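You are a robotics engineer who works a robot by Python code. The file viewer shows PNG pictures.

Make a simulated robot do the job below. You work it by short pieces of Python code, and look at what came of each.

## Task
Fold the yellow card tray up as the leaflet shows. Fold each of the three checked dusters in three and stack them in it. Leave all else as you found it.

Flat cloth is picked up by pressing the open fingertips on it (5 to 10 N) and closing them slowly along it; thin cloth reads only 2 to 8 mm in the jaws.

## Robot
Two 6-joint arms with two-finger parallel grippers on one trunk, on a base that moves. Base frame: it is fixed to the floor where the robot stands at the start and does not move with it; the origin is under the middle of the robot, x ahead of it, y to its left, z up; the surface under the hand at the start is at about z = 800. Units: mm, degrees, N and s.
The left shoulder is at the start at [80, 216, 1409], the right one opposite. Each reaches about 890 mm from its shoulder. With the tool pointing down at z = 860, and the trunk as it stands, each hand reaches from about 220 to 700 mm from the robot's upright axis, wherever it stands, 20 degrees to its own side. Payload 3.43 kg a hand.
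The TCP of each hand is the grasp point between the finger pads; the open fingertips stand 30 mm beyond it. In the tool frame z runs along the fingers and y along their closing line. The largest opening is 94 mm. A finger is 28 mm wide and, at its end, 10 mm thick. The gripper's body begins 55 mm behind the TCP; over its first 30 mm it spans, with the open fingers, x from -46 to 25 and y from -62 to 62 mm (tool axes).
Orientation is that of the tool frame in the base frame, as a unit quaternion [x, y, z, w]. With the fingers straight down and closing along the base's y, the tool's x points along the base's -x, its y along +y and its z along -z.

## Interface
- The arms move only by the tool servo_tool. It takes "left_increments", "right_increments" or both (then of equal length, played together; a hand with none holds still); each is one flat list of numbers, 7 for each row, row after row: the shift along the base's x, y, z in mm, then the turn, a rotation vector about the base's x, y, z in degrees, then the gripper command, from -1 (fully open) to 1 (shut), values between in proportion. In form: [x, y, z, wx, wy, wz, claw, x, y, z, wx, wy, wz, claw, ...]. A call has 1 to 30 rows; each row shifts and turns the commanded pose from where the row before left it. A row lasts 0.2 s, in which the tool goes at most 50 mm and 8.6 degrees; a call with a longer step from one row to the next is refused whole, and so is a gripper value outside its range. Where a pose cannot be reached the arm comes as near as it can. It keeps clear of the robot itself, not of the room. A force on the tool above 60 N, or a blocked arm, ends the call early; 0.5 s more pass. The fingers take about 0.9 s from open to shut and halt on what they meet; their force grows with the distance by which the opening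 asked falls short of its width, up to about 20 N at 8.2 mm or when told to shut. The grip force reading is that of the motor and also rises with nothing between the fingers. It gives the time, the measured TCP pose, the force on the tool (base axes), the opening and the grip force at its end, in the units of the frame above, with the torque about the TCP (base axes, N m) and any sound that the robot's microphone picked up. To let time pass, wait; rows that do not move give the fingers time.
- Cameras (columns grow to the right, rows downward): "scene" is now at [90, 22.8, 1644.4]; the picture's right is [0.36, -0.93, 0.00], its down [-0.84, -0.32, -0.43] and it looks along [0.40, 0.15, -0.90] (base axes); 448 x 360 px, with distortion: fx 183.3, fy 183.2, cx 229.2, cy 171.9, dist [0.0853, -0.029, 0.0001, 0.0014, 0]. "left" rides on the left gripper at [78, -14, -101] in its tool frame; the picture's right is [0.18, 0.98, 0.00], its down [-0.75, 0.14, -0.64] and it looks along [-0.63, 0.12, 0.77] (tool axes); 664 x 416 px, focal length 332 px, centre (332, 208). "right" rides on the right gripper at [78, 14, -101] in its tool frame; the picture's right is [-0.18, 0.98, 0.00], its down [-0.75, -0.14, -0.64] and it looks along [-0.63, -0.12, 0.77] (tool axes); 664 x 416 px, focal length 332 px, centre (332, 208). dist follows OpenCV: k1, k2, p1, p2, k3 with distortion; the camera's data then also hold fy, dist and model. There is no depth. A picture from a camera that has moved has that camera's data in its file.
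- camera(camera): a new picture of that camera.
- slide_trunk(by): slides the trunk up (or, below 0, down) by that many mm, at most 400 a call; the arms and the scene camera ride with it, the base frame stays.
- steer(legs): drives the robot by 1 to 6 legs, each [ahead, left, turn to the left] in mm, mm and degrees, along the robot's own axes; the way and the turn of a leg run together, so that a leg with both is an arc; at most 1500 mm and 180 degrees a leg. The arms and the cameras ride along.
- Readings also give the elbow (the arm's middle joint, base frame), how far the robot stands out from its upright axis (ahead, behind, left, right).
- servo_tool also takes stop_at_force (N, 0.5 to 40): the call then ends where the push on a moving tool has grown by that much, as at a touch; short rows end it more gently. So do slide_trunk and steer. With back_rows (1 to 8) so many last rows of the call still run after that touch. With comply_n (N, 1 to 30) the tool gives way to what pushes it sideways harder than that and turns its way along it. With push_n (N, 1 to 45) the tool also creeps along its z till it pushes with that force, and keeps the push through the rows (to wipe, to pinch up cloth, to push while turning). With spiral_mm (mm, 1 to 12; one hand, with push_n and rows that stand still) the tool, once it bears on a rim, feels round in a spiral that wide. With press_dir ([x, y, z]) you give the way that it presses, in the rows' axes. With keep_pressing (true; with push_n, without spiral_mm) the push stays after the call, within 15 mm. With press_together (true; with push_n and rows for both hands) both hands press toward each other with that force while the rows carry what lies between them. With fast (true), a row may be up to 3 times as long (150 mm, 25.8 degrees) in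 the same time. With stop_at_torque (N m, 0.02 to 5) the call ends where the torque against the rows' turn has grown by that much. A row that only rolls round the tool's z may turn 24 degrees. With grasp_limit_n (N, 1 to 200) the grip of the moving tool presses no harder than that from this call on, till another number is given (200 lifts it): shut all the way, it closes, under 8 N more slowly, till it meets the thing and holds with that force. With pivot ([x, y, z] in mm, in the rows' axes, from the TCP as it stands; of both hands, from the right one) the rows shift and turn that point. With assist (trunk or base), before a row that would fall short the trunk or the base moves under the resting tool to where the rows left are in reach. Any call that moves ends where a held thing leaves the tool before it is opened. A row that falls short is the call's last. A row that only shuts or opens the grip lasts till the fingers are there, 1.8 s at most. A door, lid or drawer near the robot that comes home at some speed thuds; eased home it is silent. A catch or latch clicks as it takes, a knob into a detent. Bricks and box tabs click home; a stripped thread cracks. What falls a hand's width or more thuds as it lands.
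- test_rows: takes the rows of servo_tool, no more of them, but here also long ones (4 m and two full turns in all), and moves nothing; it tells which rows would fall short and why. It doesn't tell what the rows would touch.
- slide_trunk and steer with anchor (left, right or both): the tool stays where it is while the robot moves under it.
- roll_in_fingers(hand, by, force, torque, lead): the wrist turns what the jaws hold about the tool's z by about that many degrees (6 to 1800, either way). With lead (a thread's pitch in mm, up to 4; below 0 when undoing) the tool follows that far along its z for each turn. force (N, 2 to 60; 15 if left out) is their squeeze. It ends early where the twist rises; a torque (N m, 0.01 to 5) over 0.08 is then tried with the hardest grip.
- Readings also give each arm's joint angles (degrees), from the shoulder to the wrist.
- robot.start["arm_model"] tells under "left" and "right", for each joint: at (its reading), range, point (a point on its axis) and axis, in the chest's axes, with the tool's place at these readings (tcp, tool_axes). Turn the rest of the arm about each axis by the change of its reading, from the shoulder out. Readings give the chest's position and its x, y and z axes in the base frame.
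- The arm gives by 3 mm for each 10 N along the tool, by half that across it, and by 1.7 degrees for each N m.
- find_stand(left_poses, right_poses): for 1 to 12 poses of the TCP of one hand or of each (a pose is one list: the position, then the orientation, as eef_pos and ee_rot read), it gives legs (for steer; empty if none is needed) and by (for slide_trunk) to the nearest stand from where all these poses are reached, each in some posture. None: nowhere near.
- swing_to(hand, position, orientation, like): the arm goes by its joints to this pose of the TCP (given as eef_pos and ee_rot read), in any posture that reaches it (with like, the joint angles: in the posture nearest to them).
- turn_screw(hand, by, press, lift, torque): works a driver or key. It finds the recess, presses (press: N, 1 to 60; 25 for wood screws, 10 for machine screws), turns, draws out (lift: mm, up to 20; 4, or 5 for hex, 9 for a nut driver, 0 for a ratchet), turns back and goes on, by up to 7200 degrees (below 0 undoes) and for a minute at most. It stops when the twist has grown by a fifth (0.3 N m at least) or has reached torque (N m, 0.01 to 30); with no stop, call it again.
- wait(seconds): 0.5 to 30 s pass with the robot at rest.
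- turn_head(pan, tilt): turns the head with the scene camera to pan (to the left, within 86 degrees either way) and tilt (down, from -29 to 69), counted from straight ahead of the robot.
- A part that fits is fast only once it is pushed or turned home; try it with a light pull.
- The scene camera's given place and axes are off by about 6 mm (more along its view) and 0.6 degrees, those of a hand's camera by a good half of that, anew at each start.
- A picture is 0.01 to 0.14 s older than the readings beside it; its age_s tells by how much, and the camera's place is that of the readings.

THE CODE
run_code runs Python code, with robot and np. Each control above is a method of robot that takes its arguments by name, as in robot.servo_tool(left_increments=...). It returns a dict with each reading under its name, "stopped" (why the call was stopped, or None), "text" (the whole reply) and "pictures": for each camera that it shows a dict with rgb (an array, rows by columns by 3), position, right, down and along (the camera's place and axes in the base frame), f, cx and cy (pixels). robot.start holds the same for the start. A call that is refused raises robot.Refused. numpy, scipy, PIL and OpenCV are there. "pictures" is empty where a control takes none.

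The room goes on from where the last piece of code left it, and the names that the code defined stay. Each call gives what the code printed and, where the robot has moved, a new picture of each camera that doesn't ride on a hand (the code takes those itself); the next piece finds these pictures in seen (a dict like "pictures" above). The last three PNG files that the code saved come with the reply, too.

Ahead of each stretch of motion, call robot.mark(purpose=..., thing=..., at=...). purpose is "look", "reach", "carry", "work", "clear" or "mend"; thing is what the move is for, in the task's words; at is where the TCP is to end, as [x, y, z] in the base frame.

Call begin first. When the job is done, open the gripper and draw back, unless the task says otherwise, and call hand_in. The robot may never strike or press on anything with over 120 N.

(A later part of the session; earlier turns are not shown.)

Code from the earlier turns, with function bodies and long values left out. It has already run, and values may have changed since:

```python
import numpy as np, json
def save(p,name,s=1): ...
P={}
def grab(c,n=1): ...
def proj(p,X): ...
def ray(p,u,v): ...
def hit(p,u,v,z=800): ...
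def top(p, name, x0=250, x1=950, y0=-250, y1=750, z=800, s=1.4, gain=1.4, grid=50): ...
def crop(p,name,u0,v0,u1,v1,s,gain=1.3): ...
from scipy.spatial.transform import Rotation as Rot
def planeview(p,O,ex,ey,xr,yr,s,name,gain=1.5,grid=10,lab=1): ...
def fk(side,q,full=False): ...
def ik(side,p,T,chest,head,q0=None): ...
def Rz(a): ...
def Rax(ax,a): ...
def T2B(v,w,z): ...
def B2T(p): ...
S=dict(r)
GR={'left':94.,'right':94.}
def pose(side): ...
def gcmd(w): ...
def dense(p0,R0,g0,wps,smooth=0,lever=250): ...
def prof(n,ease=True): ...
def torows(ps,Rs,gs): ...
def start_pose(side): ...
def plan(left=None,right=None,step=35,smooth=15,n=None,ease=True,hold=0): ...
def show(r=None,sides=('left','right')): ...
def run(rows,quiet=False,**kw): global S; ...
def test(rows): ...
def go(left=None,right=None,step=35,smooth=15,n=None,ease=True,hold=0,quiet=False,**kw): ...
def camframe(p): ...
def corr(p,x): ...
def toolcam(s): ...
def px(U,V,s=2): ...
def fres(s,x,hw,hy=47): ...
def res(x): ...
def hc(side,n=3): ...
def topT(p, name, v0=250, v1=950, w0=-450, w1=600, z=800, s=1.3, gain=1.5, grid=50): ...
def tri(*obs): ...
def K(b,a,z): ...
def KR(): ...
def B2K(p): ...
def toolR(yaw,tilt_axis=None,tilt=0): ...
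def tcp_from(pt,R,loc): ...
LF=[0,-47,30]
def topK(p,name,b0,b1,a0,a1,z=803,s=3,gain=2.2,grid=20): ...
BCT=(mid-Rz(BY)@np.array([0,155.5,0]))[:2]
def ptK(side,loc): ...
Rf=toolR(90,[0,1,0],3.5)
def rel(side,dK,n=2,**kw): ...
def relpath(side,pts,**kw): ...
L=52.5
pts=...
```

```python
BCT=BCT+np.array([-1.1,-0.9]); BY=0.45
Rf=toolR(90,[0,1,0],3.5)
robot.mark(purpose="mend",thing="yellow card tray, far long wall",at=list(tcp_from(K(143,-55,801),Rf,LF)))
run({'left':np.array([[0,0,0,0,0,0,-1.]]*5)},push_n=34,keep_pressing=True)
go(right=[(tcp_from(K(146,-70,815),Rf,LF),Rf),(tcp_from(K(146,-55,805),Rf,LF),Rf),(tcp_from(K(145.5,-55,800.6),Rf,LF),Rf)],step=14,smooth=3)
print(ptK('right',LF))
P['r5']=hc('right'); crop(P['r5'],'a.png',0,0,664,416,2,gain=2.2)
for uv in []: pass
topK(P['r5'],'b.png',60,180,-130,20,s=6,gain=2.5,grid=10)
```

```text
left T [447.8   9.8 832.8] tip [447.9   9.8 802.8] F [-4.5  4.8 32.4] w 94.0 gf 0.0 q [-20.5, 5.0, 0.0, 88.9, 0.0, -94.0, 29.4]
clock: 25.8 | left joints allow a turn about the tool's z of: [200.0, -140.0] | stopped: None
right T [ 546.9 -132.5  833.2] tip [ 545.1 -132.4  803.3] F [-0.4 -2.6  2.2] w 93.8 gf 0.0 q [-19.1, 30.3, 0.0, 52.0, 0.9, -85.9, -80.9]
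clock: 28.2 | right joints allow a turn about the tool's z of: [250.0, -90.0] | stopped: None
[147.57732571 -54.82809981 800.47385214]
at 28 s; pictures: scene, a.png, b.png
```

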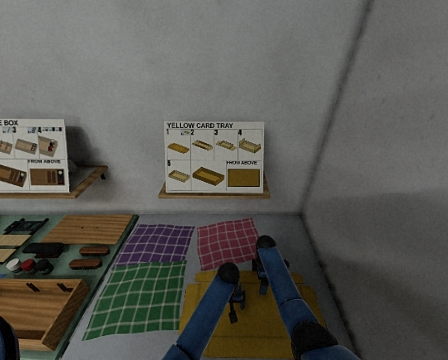

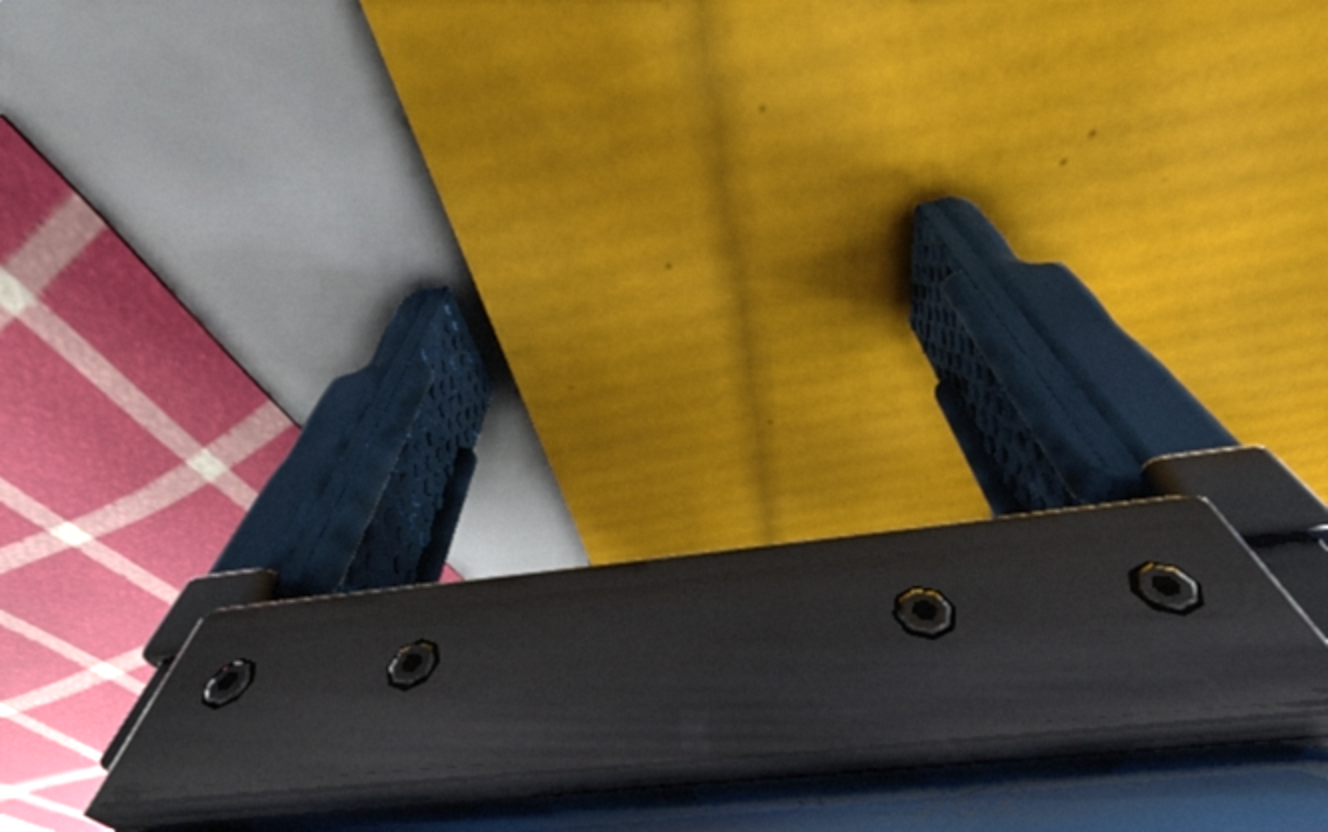

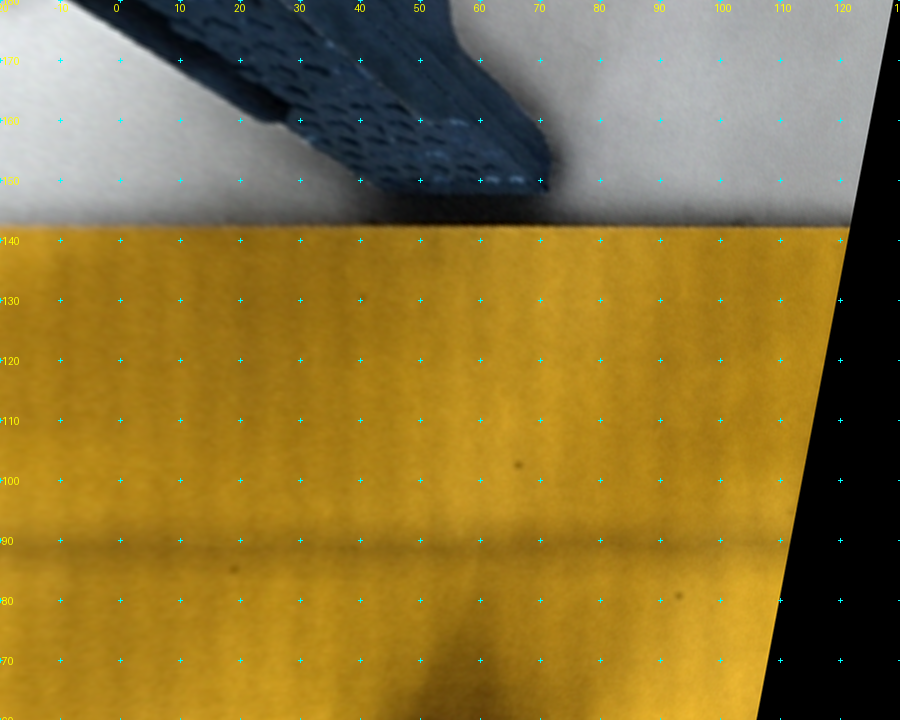

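```python
robot.mark(purpose="work",thing="yellow card tray, far long wall",at=list(tcp_from(K(65,-55,836),Rf,LF)))
pts=[[0,0,0],[-2.5,0,.2],[-4.5,0,.3]]+[[-4.5,0,.3]]*3+[[-4.5-(L-np.sqrt(L*L-h*h)),0,.3+h] for h in (1,2.5,4.5,7,10,14)]
relpath('right',pts,push_n=9,press_dir=list(KR()@[-1,0,0]),keep_pressing=True)
print(ptK('right',LF)); show(sides=['left'])
P['r6']=hc('right'); crop(P['r6'],'a.png',0,0,664,416,2,gain=2.2)
P['l6']=hc('left'); crop(P['l6'],'b.png',0,200,332,416,3,gain=1.8)
```

```text
right T [ 535.1 -132.7  847.5] tip [ 533.4 -132.9  817.6] F [ 0.1 -0.2  0.8] w 94.0 gf 0.1 q [-19.5, 27.2, 0.0, 59.8, 0.4, -90.6, -80.3]
clock: 30.9 | right joints allow a turn about the tool's z of: [250.0, -90.0] | stopped: None
[135.81053548 -55.43788541 814.79918868]
left T [447.6   9.4 832.9] tip [447.6   9.4 802.9] F [-5.4  4.  32.9] w 94.0 gf 0.0 q [-20.6, 5.0, 0.0, 88.9, 0.0, -94.0, 29.2]
clock: 30.9 | right joints allow a turn about the tool's z of: [250.0, -90.0] | stopped: None
at 31 s; pictures: scene, a.png, b.png
```

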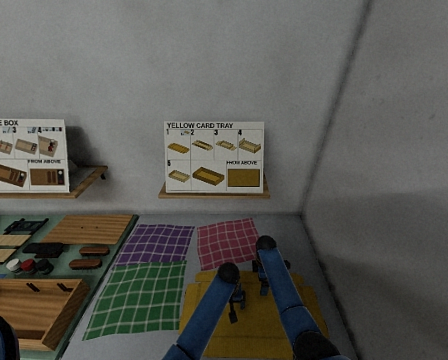

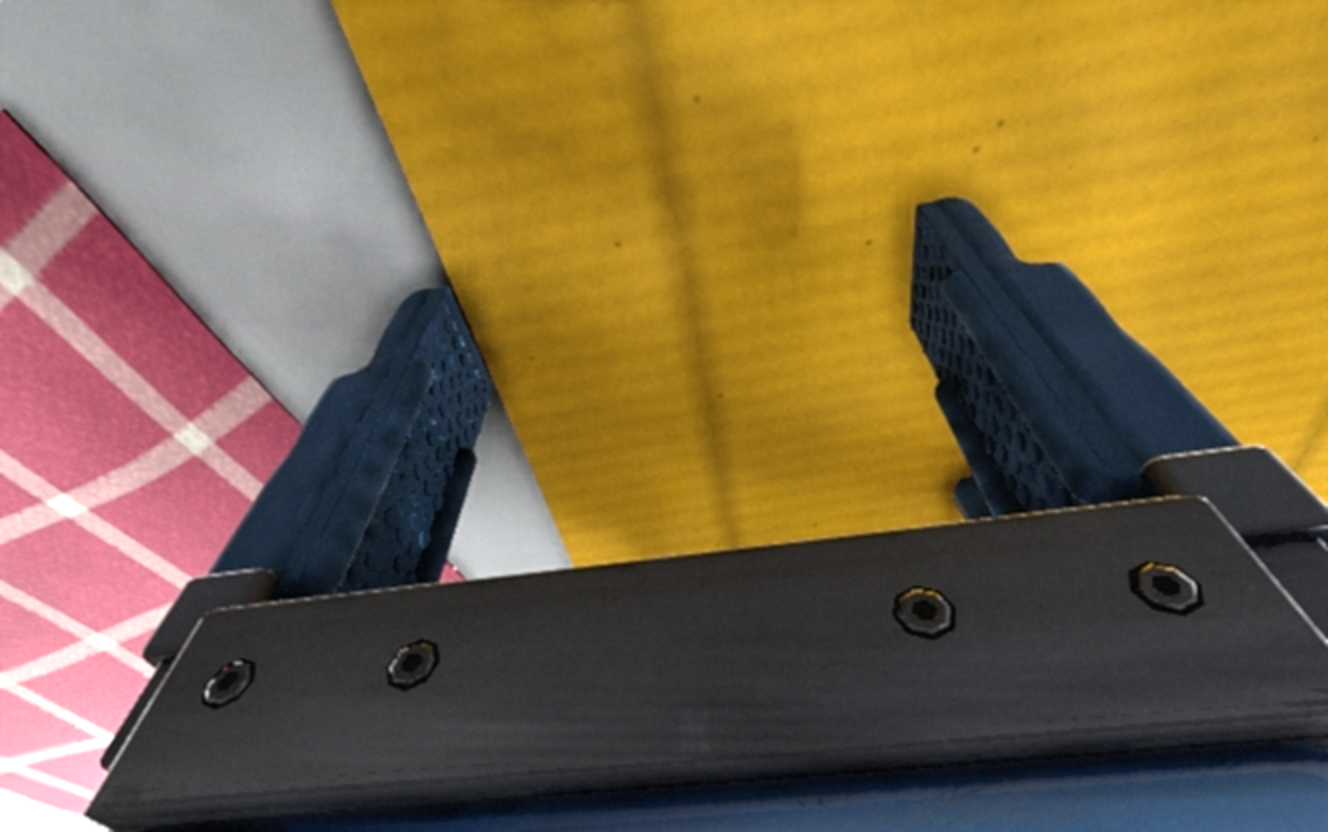

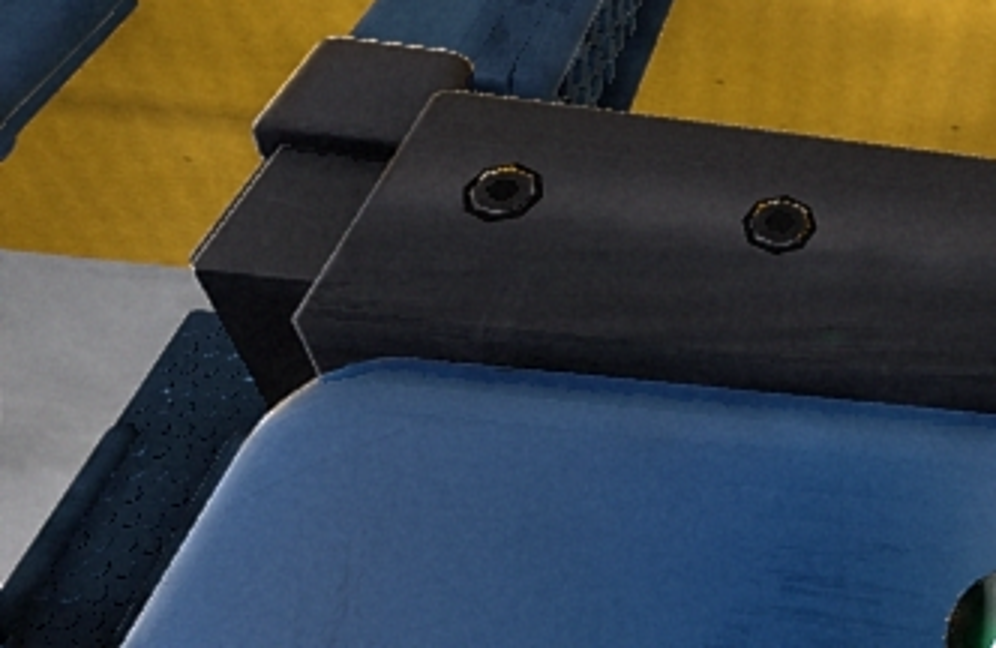

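```python
for u3,u4 in [((763,108),(697,99)),((1093,133),(1000,123)),((668,266),(618,243)),((571,387),(530,357)),((769,422),(720,395))]:
    print(np.round(B2K(hit(P['r5'],*px(*u3),803)),1),np.round(B2K(hit(P['r6'],*px(*u4),803)),1))
print(np.round(B2K(P['l6']['position']),1))
for uv in [(0,200+250/3),(190/3,200+267/3)]: print(np.round(B2K(hit(P['l6'],uv[0]-.5,uv[1]-.5,803)),1))
for uv in [(332,2),(440,262),(572,565)]: print(np.round(B2K(hit(P['r6'],*px(*uv),803)),1))
print(np.round(B2K(P['r6']['position']),1))
print(S['text'])
```

```text
[ 80.7 -93.2 803. ] [ 79.4 -93.7 803. ]
[ 19.9 -76.7 803. ] [ 18.9 -77.  803. ]
[102.7 -66.4 803. ] [101.3 -67.6 803. ]
[130.4 -40.6 803. ] [129.6 -42.5 803. ]
[ 85.4 -19.1 803. ] [ 84.4 -19.9 803. ]
[-76.1  71.8 938.7]
[ 142.  -119.1  803. ]
[141.4 -79.1 803. ]
[ 140.2 -121.9  803. ]
[141.2 -71.4 803. ]
[141.5  39.4 803. ]
[  87.  -130.1  942.4]
clock: 30.9
left_eef_pos: [440.6, 79.3, 832.9]
left_ee_rot: [-0.075, 0.997, 0.0, 0.001]
left_wrist_force: [-6.0, 3.1, 32.9]
left_still pressing with: 34
left_torque: [0.25, 0.12, -0.16]
left_grip_width: 94.0
left_gripper_force: 0.0
left_joint angles: [-20.6, 5.0, 0.0, 88.9, 0.0, -94.0, 29.2]
left_elbow: [144.0, 191.0, 1052.0]
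right_eef_pos: [549.3, -47.4, 847.5]
right_ee_rot: [0.764, -0.645, -0.017, 0.024]
right_wrist_force: [0.1, -0.2, 0.8]
right_still pressing with: 9
right_torque: [0.28, 0.1, -0.31]
right_grip_width: 94.0
right_gripper_force: 0.1
right_joint angles: [-19.5, 27.2, 0.0, 59.8, 0.4, -90.6, -80.3]
right_elbow: [267.0, -149.0, 1104.0]
right joints allow a turn about the tool's z of: [250.0, -90.0]
trunk travel left (down, up): [-741.0, 99.0]
robot x, y, heading: [-2.9, -0.3, -0.1]
stands out: [620.0, 330.0, 310.0, 300.0]
chest position: [-4.3, 0.0, 1409.2]
chest axes: [[1.0, -0.0002, 0.0032], [0.0002, 1.0, 0.0], [-0.0032, 0.0, 1.0]]
head pan, tilt: [10.0, 34.9]
at 31 s; pictures: none, as the robot has not moved
```

```python
BCT=BCT+np.array([-1.1,-0.5])
Rf=toolR(90,[0,1,0],2.3)
robot.mark(purpose="mend",thing="yellow card tray, far long wall",at=list(tcp_from(K(143,-55,801),Rf,LF)))
go(right=[(tcp_from(K(146,-55,810),Rf,LF),Rf),(tcp_from(K(145,-55,799.8),Rf,LF),Rf)],step=10,smooth=2)
b0=ptK('right',LF); print(b0)
robot.mark(purpose="work",thing="yellow card tray, far long wall",at=list(tcp_from(K(65,-55,836),Rf,LF)))
d=141.3-b0[0]
relpath('right',[[0,0,0],[d-.5,0,0],[d-2.6,0,0]])
print(ptK('right',LF))
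```

```text
right T [ 543.3 -132.   832.4] tip [ 542.  -132.   802.4] F [-1.8 -0.2  4.7] w 93.4 gf 0.1 q [-19.3, 29.0, 0.0, 54.1, 0.6, -85.8, -80.1]
clock: 32.2 | right joints allow a turn about the tool's z of: [250.0, -90.0] | stopped: None
[145.56346726 -54.35964785 800.30040479]
right T [ 538.8 -132.4  832.3] tip [ 537.7 -132.4  802.3] F [ 6.3 -0.7  2.5] w 94.0 gf 0.1 q [-19.4, 27.4, 0.0, 56.8, 0.4, -86.4, -79.9]
clock: 32.9 | right joints allow a turn about the tool's z of: [250.0, -90.0] | stopped: None
[141.31235224 -54.7443269  800.58709485]
at 33 s; pictures: scene
```

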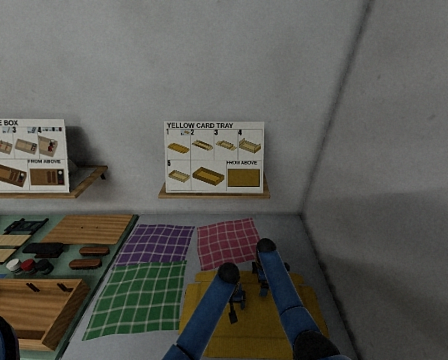

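```python
relpath('right',[[0,0,0],[-2,0,0],[-4,0,6],[-8,0,17],[-16,0,29],[-28,0,38]])
print(ptK('right',LF)); show(sides=['left'])
P['r6']=hc('right'); crop(P['r6'],'a.png',0,0,664,416,2,gain=2.2)
P['l6']=hc('left'); crop(P['l6'],'b.png',0,0,664,416,1.5,gain=1.8)
```

```text
right T [ 508.3 -132.   868.9] tip [ 506.9 -132.   838.9] F [ 1.2 -1.3  1. ] w 94.0 gf 0.0 q [-20.0, 21.1, 0.0, 73.4, 0.6, -97.2, -79.2]
clock: 34.4 | right joints allow a turn about the tool's z of: [250.0, -90.0] | stopped: None
[110.48850267 -54.05663279 836.74149998]
left T [447.6   9.  832.8] tip [447.7   9.  802.8] F [-5.8  4.3 34.5] w 93.8 gf 0.2 q [-20.6, 5.1, 0.0, 88.9, 0.0, -94.1, 29.2]
clock: 34.4 | right joints allow a turn about the tool's z of: [250.0, -90.0] | stopped: None
at 34 s; pictures: scene, a.png, b.png
```

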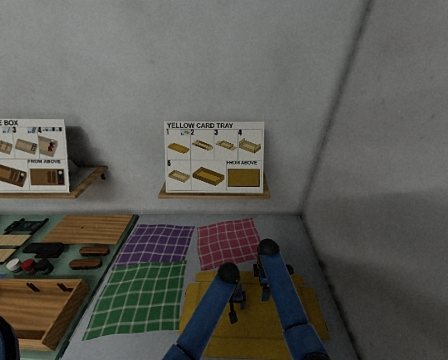

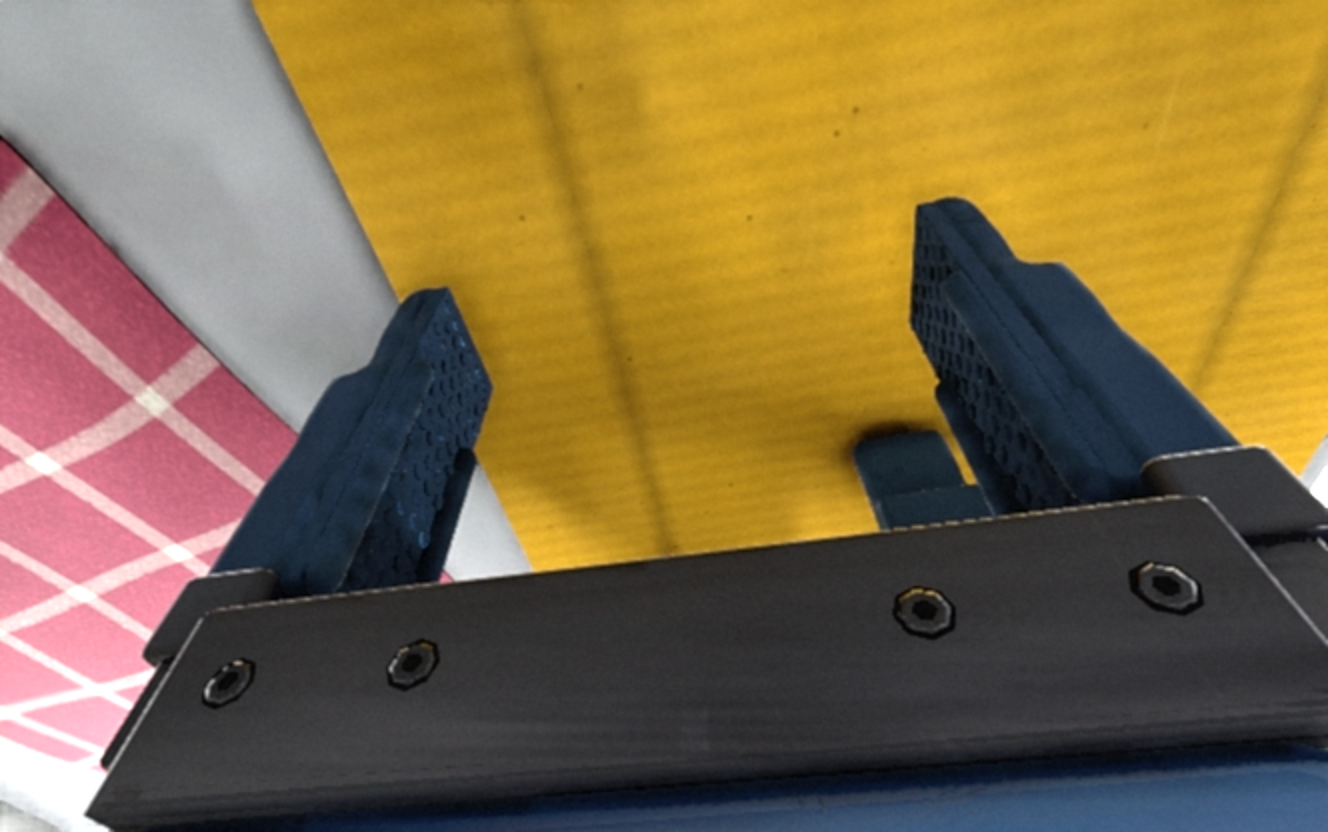

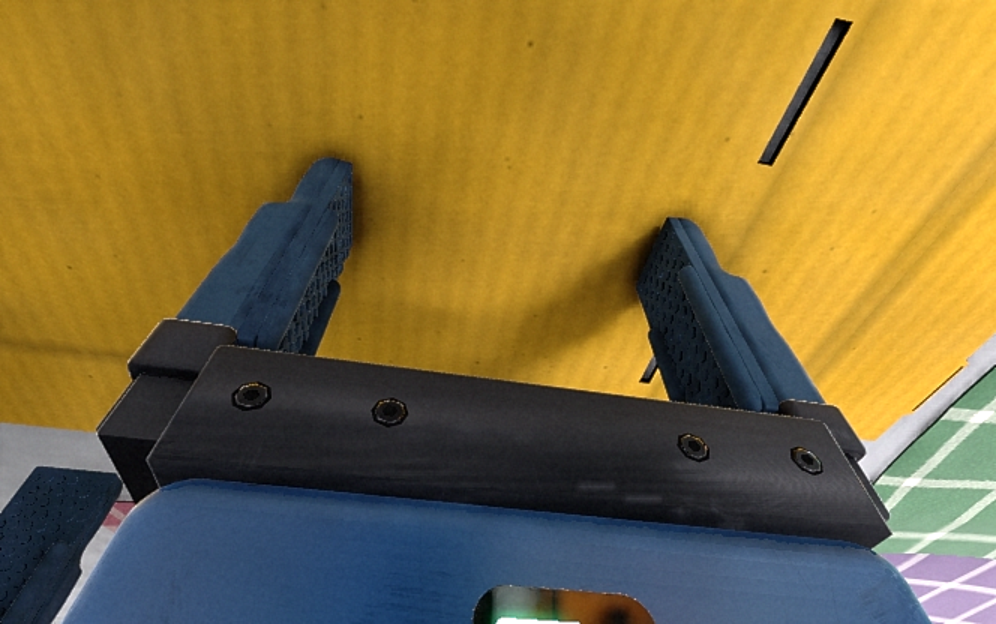

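```python
p0,R0=pose('left')
print(BCT,BY)
end=p0+KR()@np.array([-55,0,0.])
robot.mark(purpose="carry",thing="yellow card tray",at=list(end))
rw=plan(left=[(end,R0)],step=8)
rw['left']=np.vstack([[0,0,0,0,0,0,-1.],rw['left']])
run(rw,push_n=20,keep_pressing=True)
P['l7']=hc('left')
def locL(p,uvs,s):
    global BY,BCT
    A=[B2T(hit(p,*px(*uv,s),803)) for uv in uvs]; print(np.round(A,1))
    d=A[1]-A[0]; BY=np.degrees(np.arctan2(d[1],d[0])); mid=(A[1]+A[0])/2
    BCT=(mid-Rz(BY)@np.array([0,155.5,0]))[:2]; print(BY,BCT,np.linalg.norm(d))
crop(P['l7'],'a.png',0,0,664,416,2,gain=1.8)
```

```text
[442.9415869  -78.51622915] 0.45
left T [396.5   7.5 833. ] tip [396.7   7.5 803. ] F [ 8.   1.5 20.1] w 93.8 gf 0.1 q [-25.3, -2.3, 0.0, 97.6, -0.2, -94.9, 34.5]
clock: 36.9 | left joints allow a turn about the tool's z of: [200.0, -130.0] | stopped: None
at 37 s; pictures: scene, a.png
```

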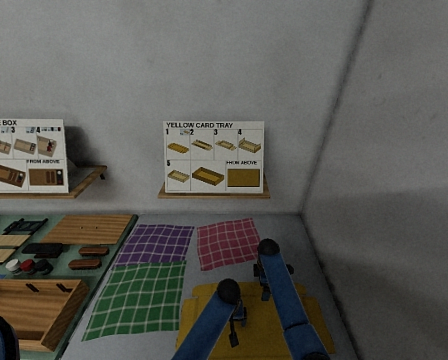

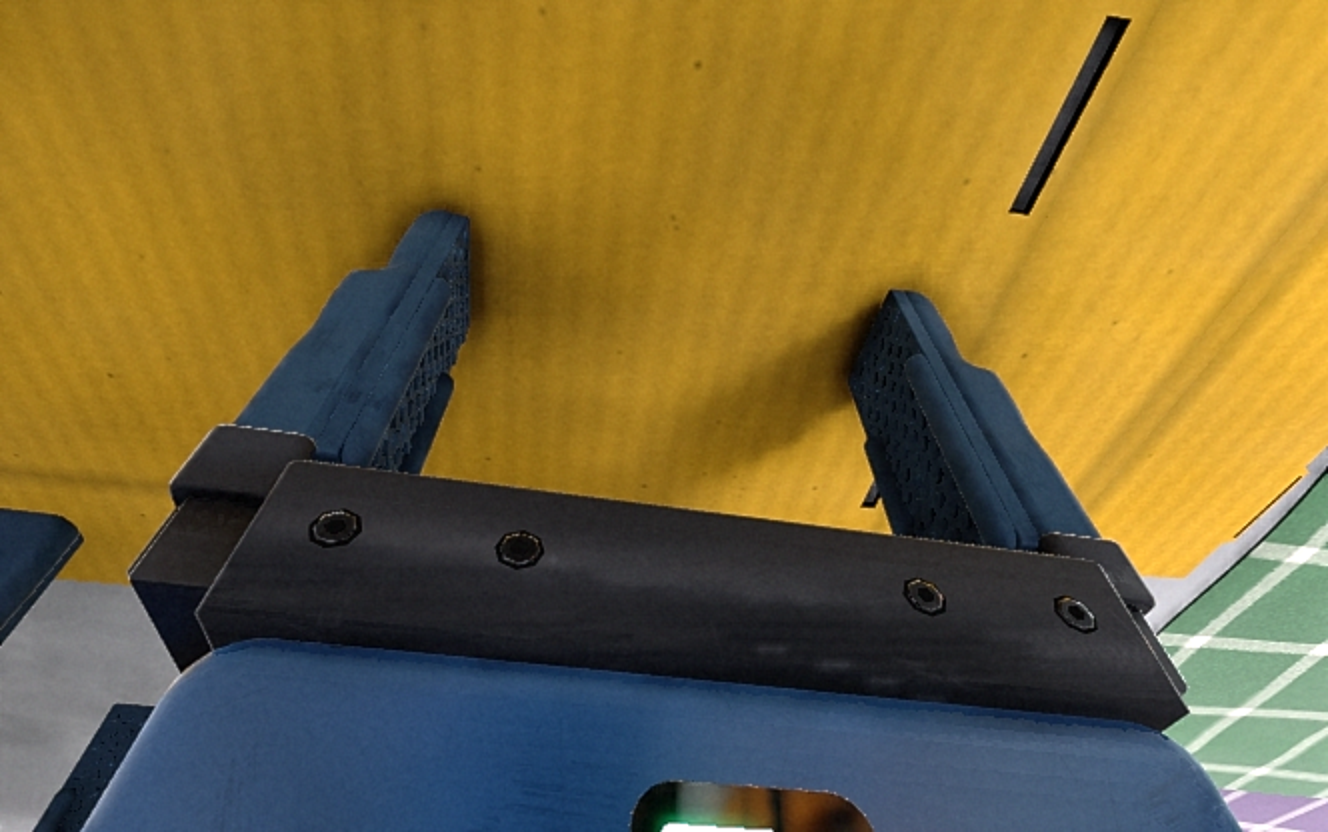

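```python
locL(P['l7'],[(1118,17),(868,507)],2)
PH=28
Rn=toolR(90,[0,1,0],-PH); print(np.round(KR().T@Rn,2))
LN=[0,47.5,30]
AN=-70
tg=tcp_from(K(-150,AN,835),Rn,LN)
p0,R0=pose('right')
rw=plan(right=[((p0+tg)/2+[0,0,12],Rot.from_matrix([R0,Rn]).mean().as_matrix()),(tg,Rn)]); test(rw)
q,ok,pts=ik('right',tcp_from(K(-143,AN,788),Rn,LN),Rn,np.array(S['chest position']),0,S['right_joint angles']); print(np.round(q),ok,[np.round(B2T(x)) for x in pts])
rw2=plan(right=[(tg,Rn),(tcp_from(K(-143,AN,788),Rn,LN),Rn)]); test(rw2)
```

```text
[[323.9  72.6 803. ]
 [454.8  78.5 803. ]]
2.589272685164848 [396.40958091 -79.75348244] 131.0298310630427
[[-0.   -0.88  0.47]
 [-1.    0.    0.  ]
 [-0.   -0.47 -0.88]]
9 rows: every row is in reach
[-34. -31.   0. 117. -12. -60. -64.] True [array([  44., -226., 1511.]), array([  44., -226., 1409.]), array([  -7., -249., 1316.]), array([ -96., -291., 1080.]), array([  -7., -249., 1035.]), array([ 188., -159., 1018.]), array([ 221., -158.,  956.])]
11 rows: every row is in reach
at 37 s; pictures: scene
```

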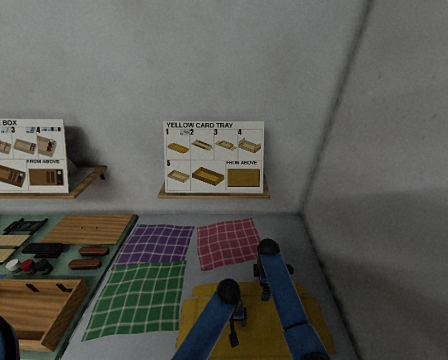

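```python
robot.mark(purpose="reach",thing="yellow card tray, near long wall",at=list(tcp_from(K(-140,AN,790),Rn,LN)))
run(rw)
print(ptK('right',LN))
P['r7']=hc('right'); crop(P['r7'],'a.png',0,0,664,416,2,gain=2.2)
topK(P['r7'],'b.png',-200,40,-200,100,s=4,gain=2.5,grid=10)
```

```text
right T [ 275.9 -155.   884.8] tip [ 290.  -154.3  858.4] F [ 1.3 -1.  -0.8] w 94.0 gf 0.0 q [-35.1, -33.5, 0.0, 126.3, -11.7, -67.1, -64.7]
clock: 39.8 | right joints allow a turn about the tool's z of: [230.0, -100.0] | stopped: None
[-151.49273435  -69.86879971  835.90277195]
at 40 s; pictures: scene, a.png, b.png
```

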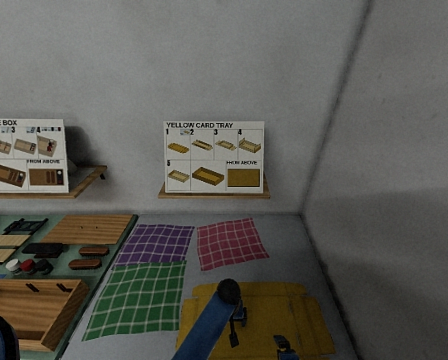

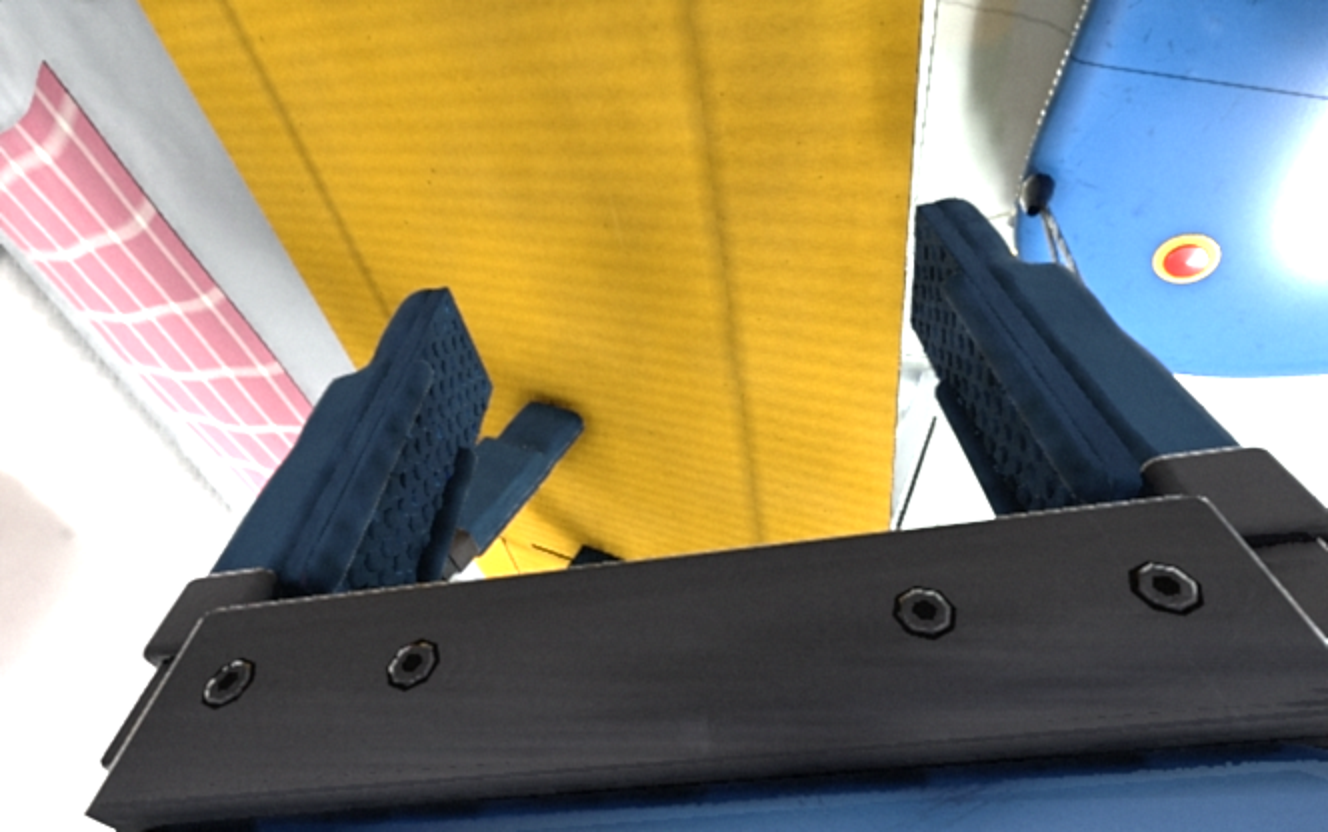

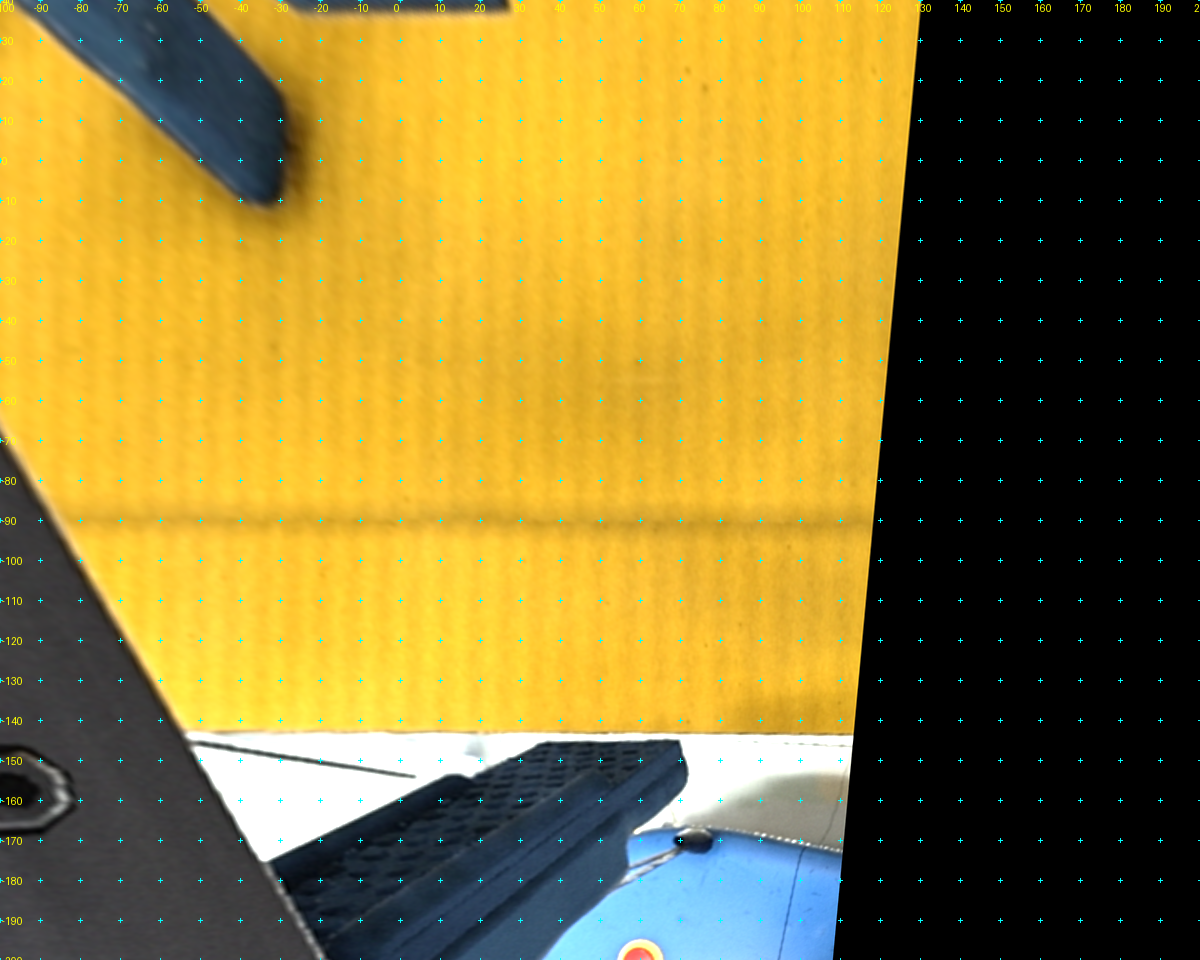

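```python
robot.mark(purpose="look",thing="yellow card tray",at=list(S['right_eef_pos']))
S=robot.turn_head(pan=9,tilt=52)
P['s5']=grab('scene',8); topT(P['s5'],'a.png',200,700,-450,400,s=1.6,z=801)
crop(P['r7'],'b.png',400,0,560,280,4,gain=1.2)
print(np.round(B2K(P['r7']['position']),1))
```

```text
[-176.5 -144.9  962.9]
at 41 s; pictures: scene, a.png, b.png
```

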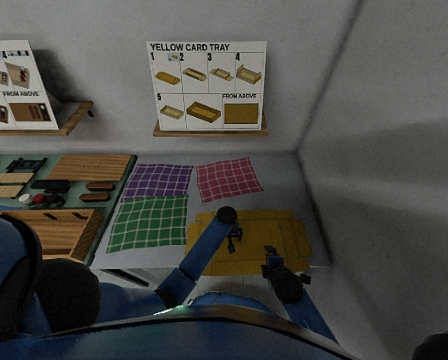

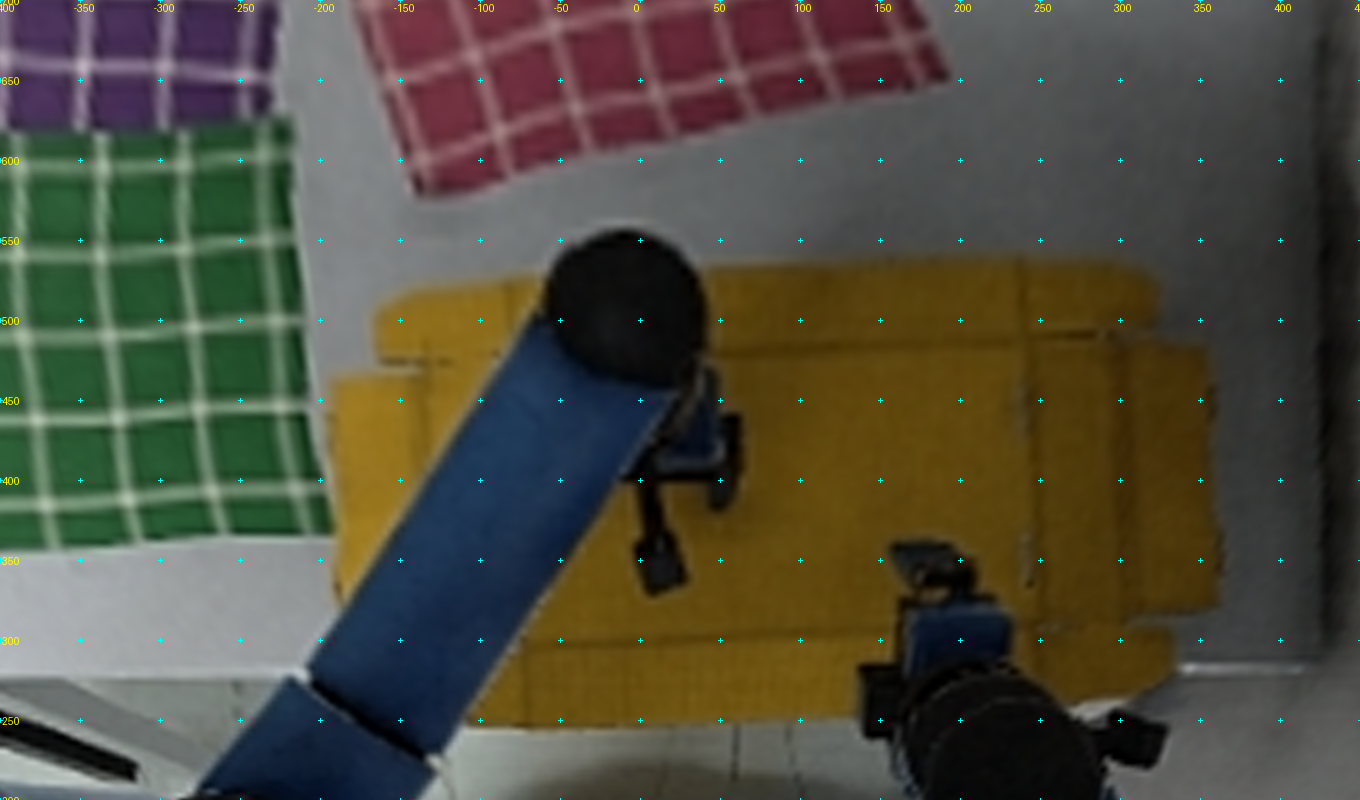

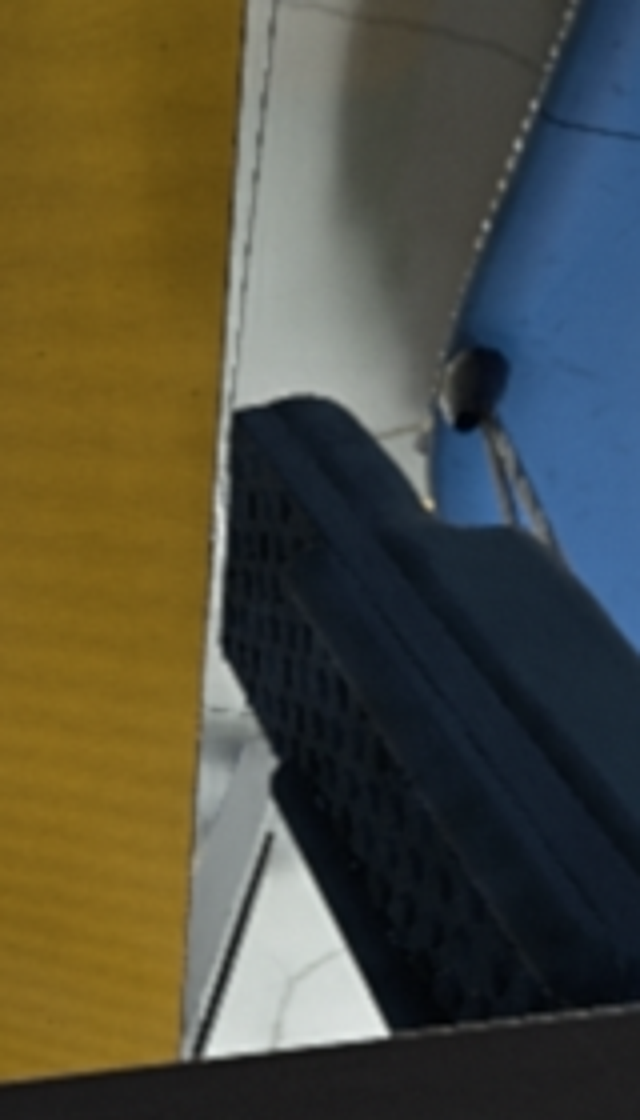

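```python
def wall_tip(th,ph,s,L=52.5):
    # (outward distance from crease, height above hinge) of the pad's tip edge; pad leans back by ph
    t=np.radians(th);f=np.radians(ph)
    if th<=90-ph: return L*np.cos(t)-s*np.sin(f), L*np.sin(t)-s*np.cos(f)
    return (L-s)*np.cos(t),(L-s)*np.sin(t)
CN=-90.5; HZ=801.5
def nearpose(th,s=13,off=1.2):
    o,h=wall_tip(th,PH,s); t=np.radians(th)
    o+=off*np.sin(t); h-=off*np.cos(t)
    return (tcp_from(K(CN-o,AN,HZ+h),Rn,LN),Rn)
robot.mark(purpose="work",thing="yellow card tray, near long wall",at=list(nearpose(125)[0]))
wp=[(tcp_from(K(-149,AN,806),Rn,LN),Rn),(tcp_from(K(-145,AN,789),Rn,LN),Rn)]+[nearpose(t) for t in range(0,91,5)]
go(right=wp,step=10,smooth=2,hold=2)
print(ptK('right',LN))
P['r8']=hc('right'); crop(P['r8'],'a.png',0,0,664,416,2,gain=1.8)
```

```text
right T [ 332.  -154.3  887.7] tip [ 345.7 -153.8  861. ] F [-6.5 -3.5 -3.6] w 94.0 gf 0.1 q [-28.2, -23.9, 0.0, 121.9, -8.0, -72.2, -72.9]
clock: 44.7 | right joints allow a turn about the tool's z of: [240.0, -100.0] | stopped: None
[-96.35283731 -71.80572572 839.39355863]
at 45 s; pictures: scene, a.png
```

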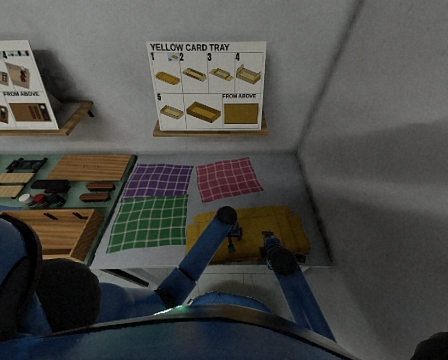

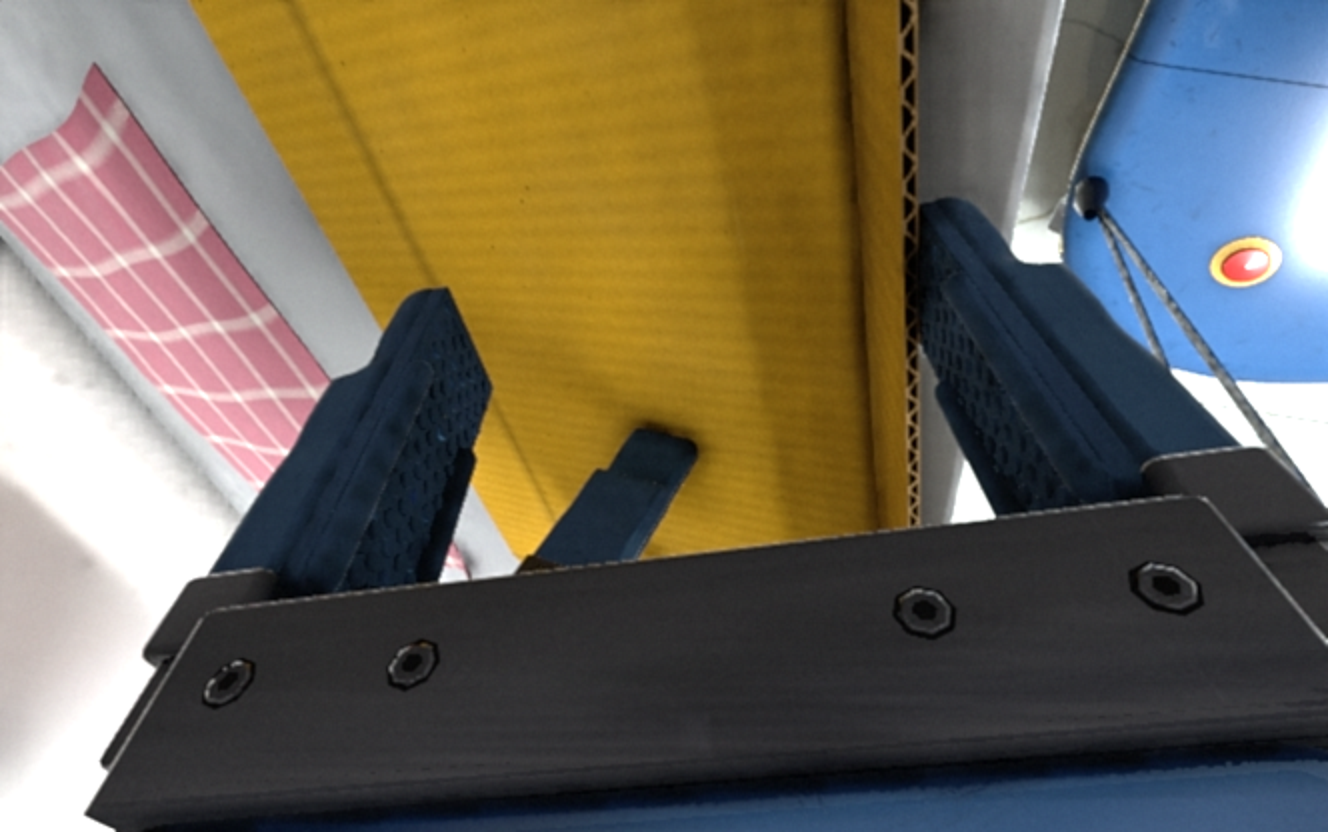

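```python
for uv in [(290,2),(430,280),(548,515),(190,2),(370,325),(845,10),(860,300),(876,520),(1062,5),(1012,230)]: print(uv,np.round(B2K(hit(P['r8'],*px(*uv),803)),1))
for uv in [(228,2),(380,305),(140,2),(350,360)]: print(uv,np.round(B2K(hit(P['r7'],*px(*uv),803)),1))
show()
```

```text
(290, 2) [ 105.7 -133.4  803. ]
(430, 280) [100.  -32.9 803. ]
(548, 515) [ 92.2 111.8 803. ]
(190, 2) [ 158.1 -138.5  803. ]
(370, 325) [157.1  -3.4 803. ]
(845, 10) [ -72.5 -114.4  803. ]
(860, 300) [-76.1 -41.9 803. ]
(876, 520) [-82.4  51.5 803. ]
(1062, 5) [-114.2 -111.3  803. ]
(1012, 230) [-111.8  -64.9  803. ]
(228, 2) [  84.7 -133.7  803. ]
(380, 305) [ 89.7 -12.2 803. ]
(140, 2) [ 138.4 -138.6  803. ]
(350, 360) [142.   28.9 803. ]
left T [395.6   7.8 833. ] tip [395.8   7.8 803. ] F [ 6.7  1.5 20.1] w 94.0 gf 0.0 q [-25.2, -2.4, 0.0, 97.6, -0.2, -94.9, 34.6]
right T [ 332.  -154.3  887.7] tip [ 345.7 -153.8  861. ] F [-6.5 -3.5 -3.6] w 94.0 gf 0.1 q [-28.2, -23.9, 0.0, 121.9, -8.0, -72.2, -72.9]
clock: 44.7 | right joints allow a turn about the tool's z of: [240.0, -100.0] | stopped: None
at 45 s; pictures: none, as the robot has not moved
```

```python
robot.mark(purpose="work",thing="yellow card tray, near long wall",at=list(nearpose(125)[0]))
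run({'left':np.array([[0,0,0,0,0,0,-1.]]*5)},push_n=40,keep_pressing=True)
P['l8']=hc('left'); crop(P['l8'],'a.png',0,0,664,416,2,gain=1.8)
```

```text
left T [395.5   7.8 832.8] tip [395.7   7.8 802.8] F [ 3.6  5.5 40.6] w 94.0 gf 0.0 q [-25.2, -2.2, 0.0, 97.2, -0.2, -94.7, 34.6]
clock: 45.9 | left joints allow a turn about the tool's z of: [200.0, -130.0] | stopped: None
at 46 s; pictures: scene, a.png
```

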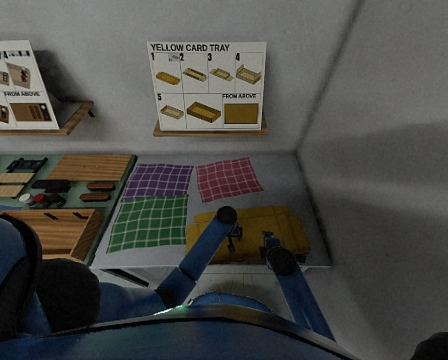

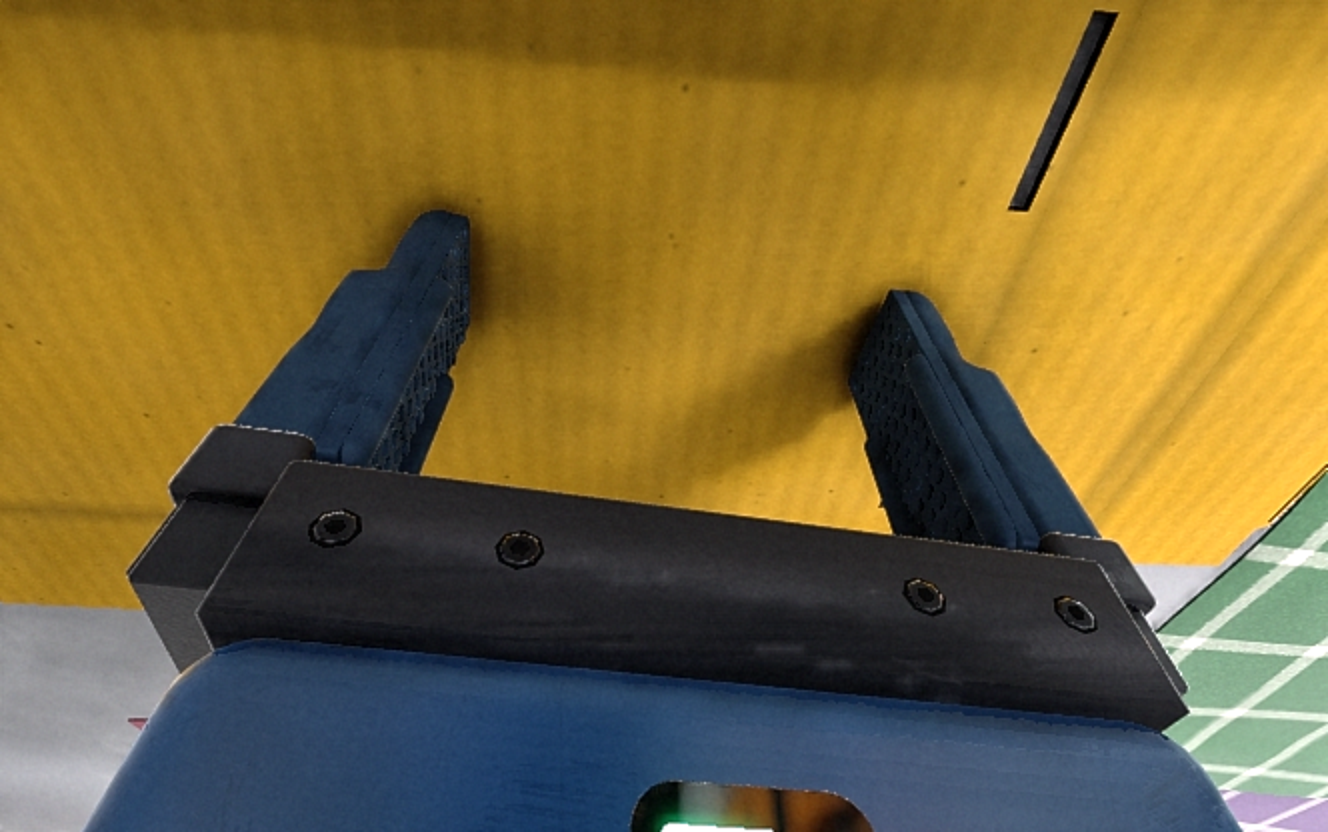

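```python
A=B2T(hit(P['l8'],*px(1106,12),803)); B_=B2T(hit(P['l8'],*px(1018,210),803)); print(A,B_,np.degrees(np.arctan2(*(B_-A)[1::-1])))
BY=6.0; BCT=(A-Rz(BY)@np.array([-65.3,155.5,0]))[:2]; print(BCT)
for uv in [(860,300),(430,280)]: print(uv,np.round(B2K(hit(P['r8'],*px(*uv),803)),1))
print(ptK('right',LN))
CN=-90.0; AN=-70; Rn=toolR(90,[0,1,0],-PH)
go(right=[nearpose(t,s=12) for t in range(75,131,5)],step=7,smooth=2,hold=2)
print(ptK('right',LN))
P['r9']=hc('right'); crop(P['r9'],'a.png',0,0,664,416,2,gain=1.8)
```

```text
[322.67071666  69.66806466 803.        ] [358.76346316  73.673104   803.        ] 6.3319342721075875
[403.86717246 -78.15438142]
(860, 300) [-86.  -38.1 803. ]
(430, 280) [ 90.3 -39.6 803. ]
[-108.11900375  -66.67312853  839.53791931]
right T [ 374.5 -149.3  885.1] tip [ 388.4 -147.5  858.6] F [-8.4  1.9  3. ] w 94.0 gf 0.0 q [-23.9, -17.7, 0.0, 116.5, -3.6, -71.2, -80.4]
clock: 48.4 | right joints allow a turn about the tool's z of: [250.0, -90.0] | stopped: None
[-64.55897437 -66.86713412 836.32486117]
at 48 s; pictures: scene, a.png
```

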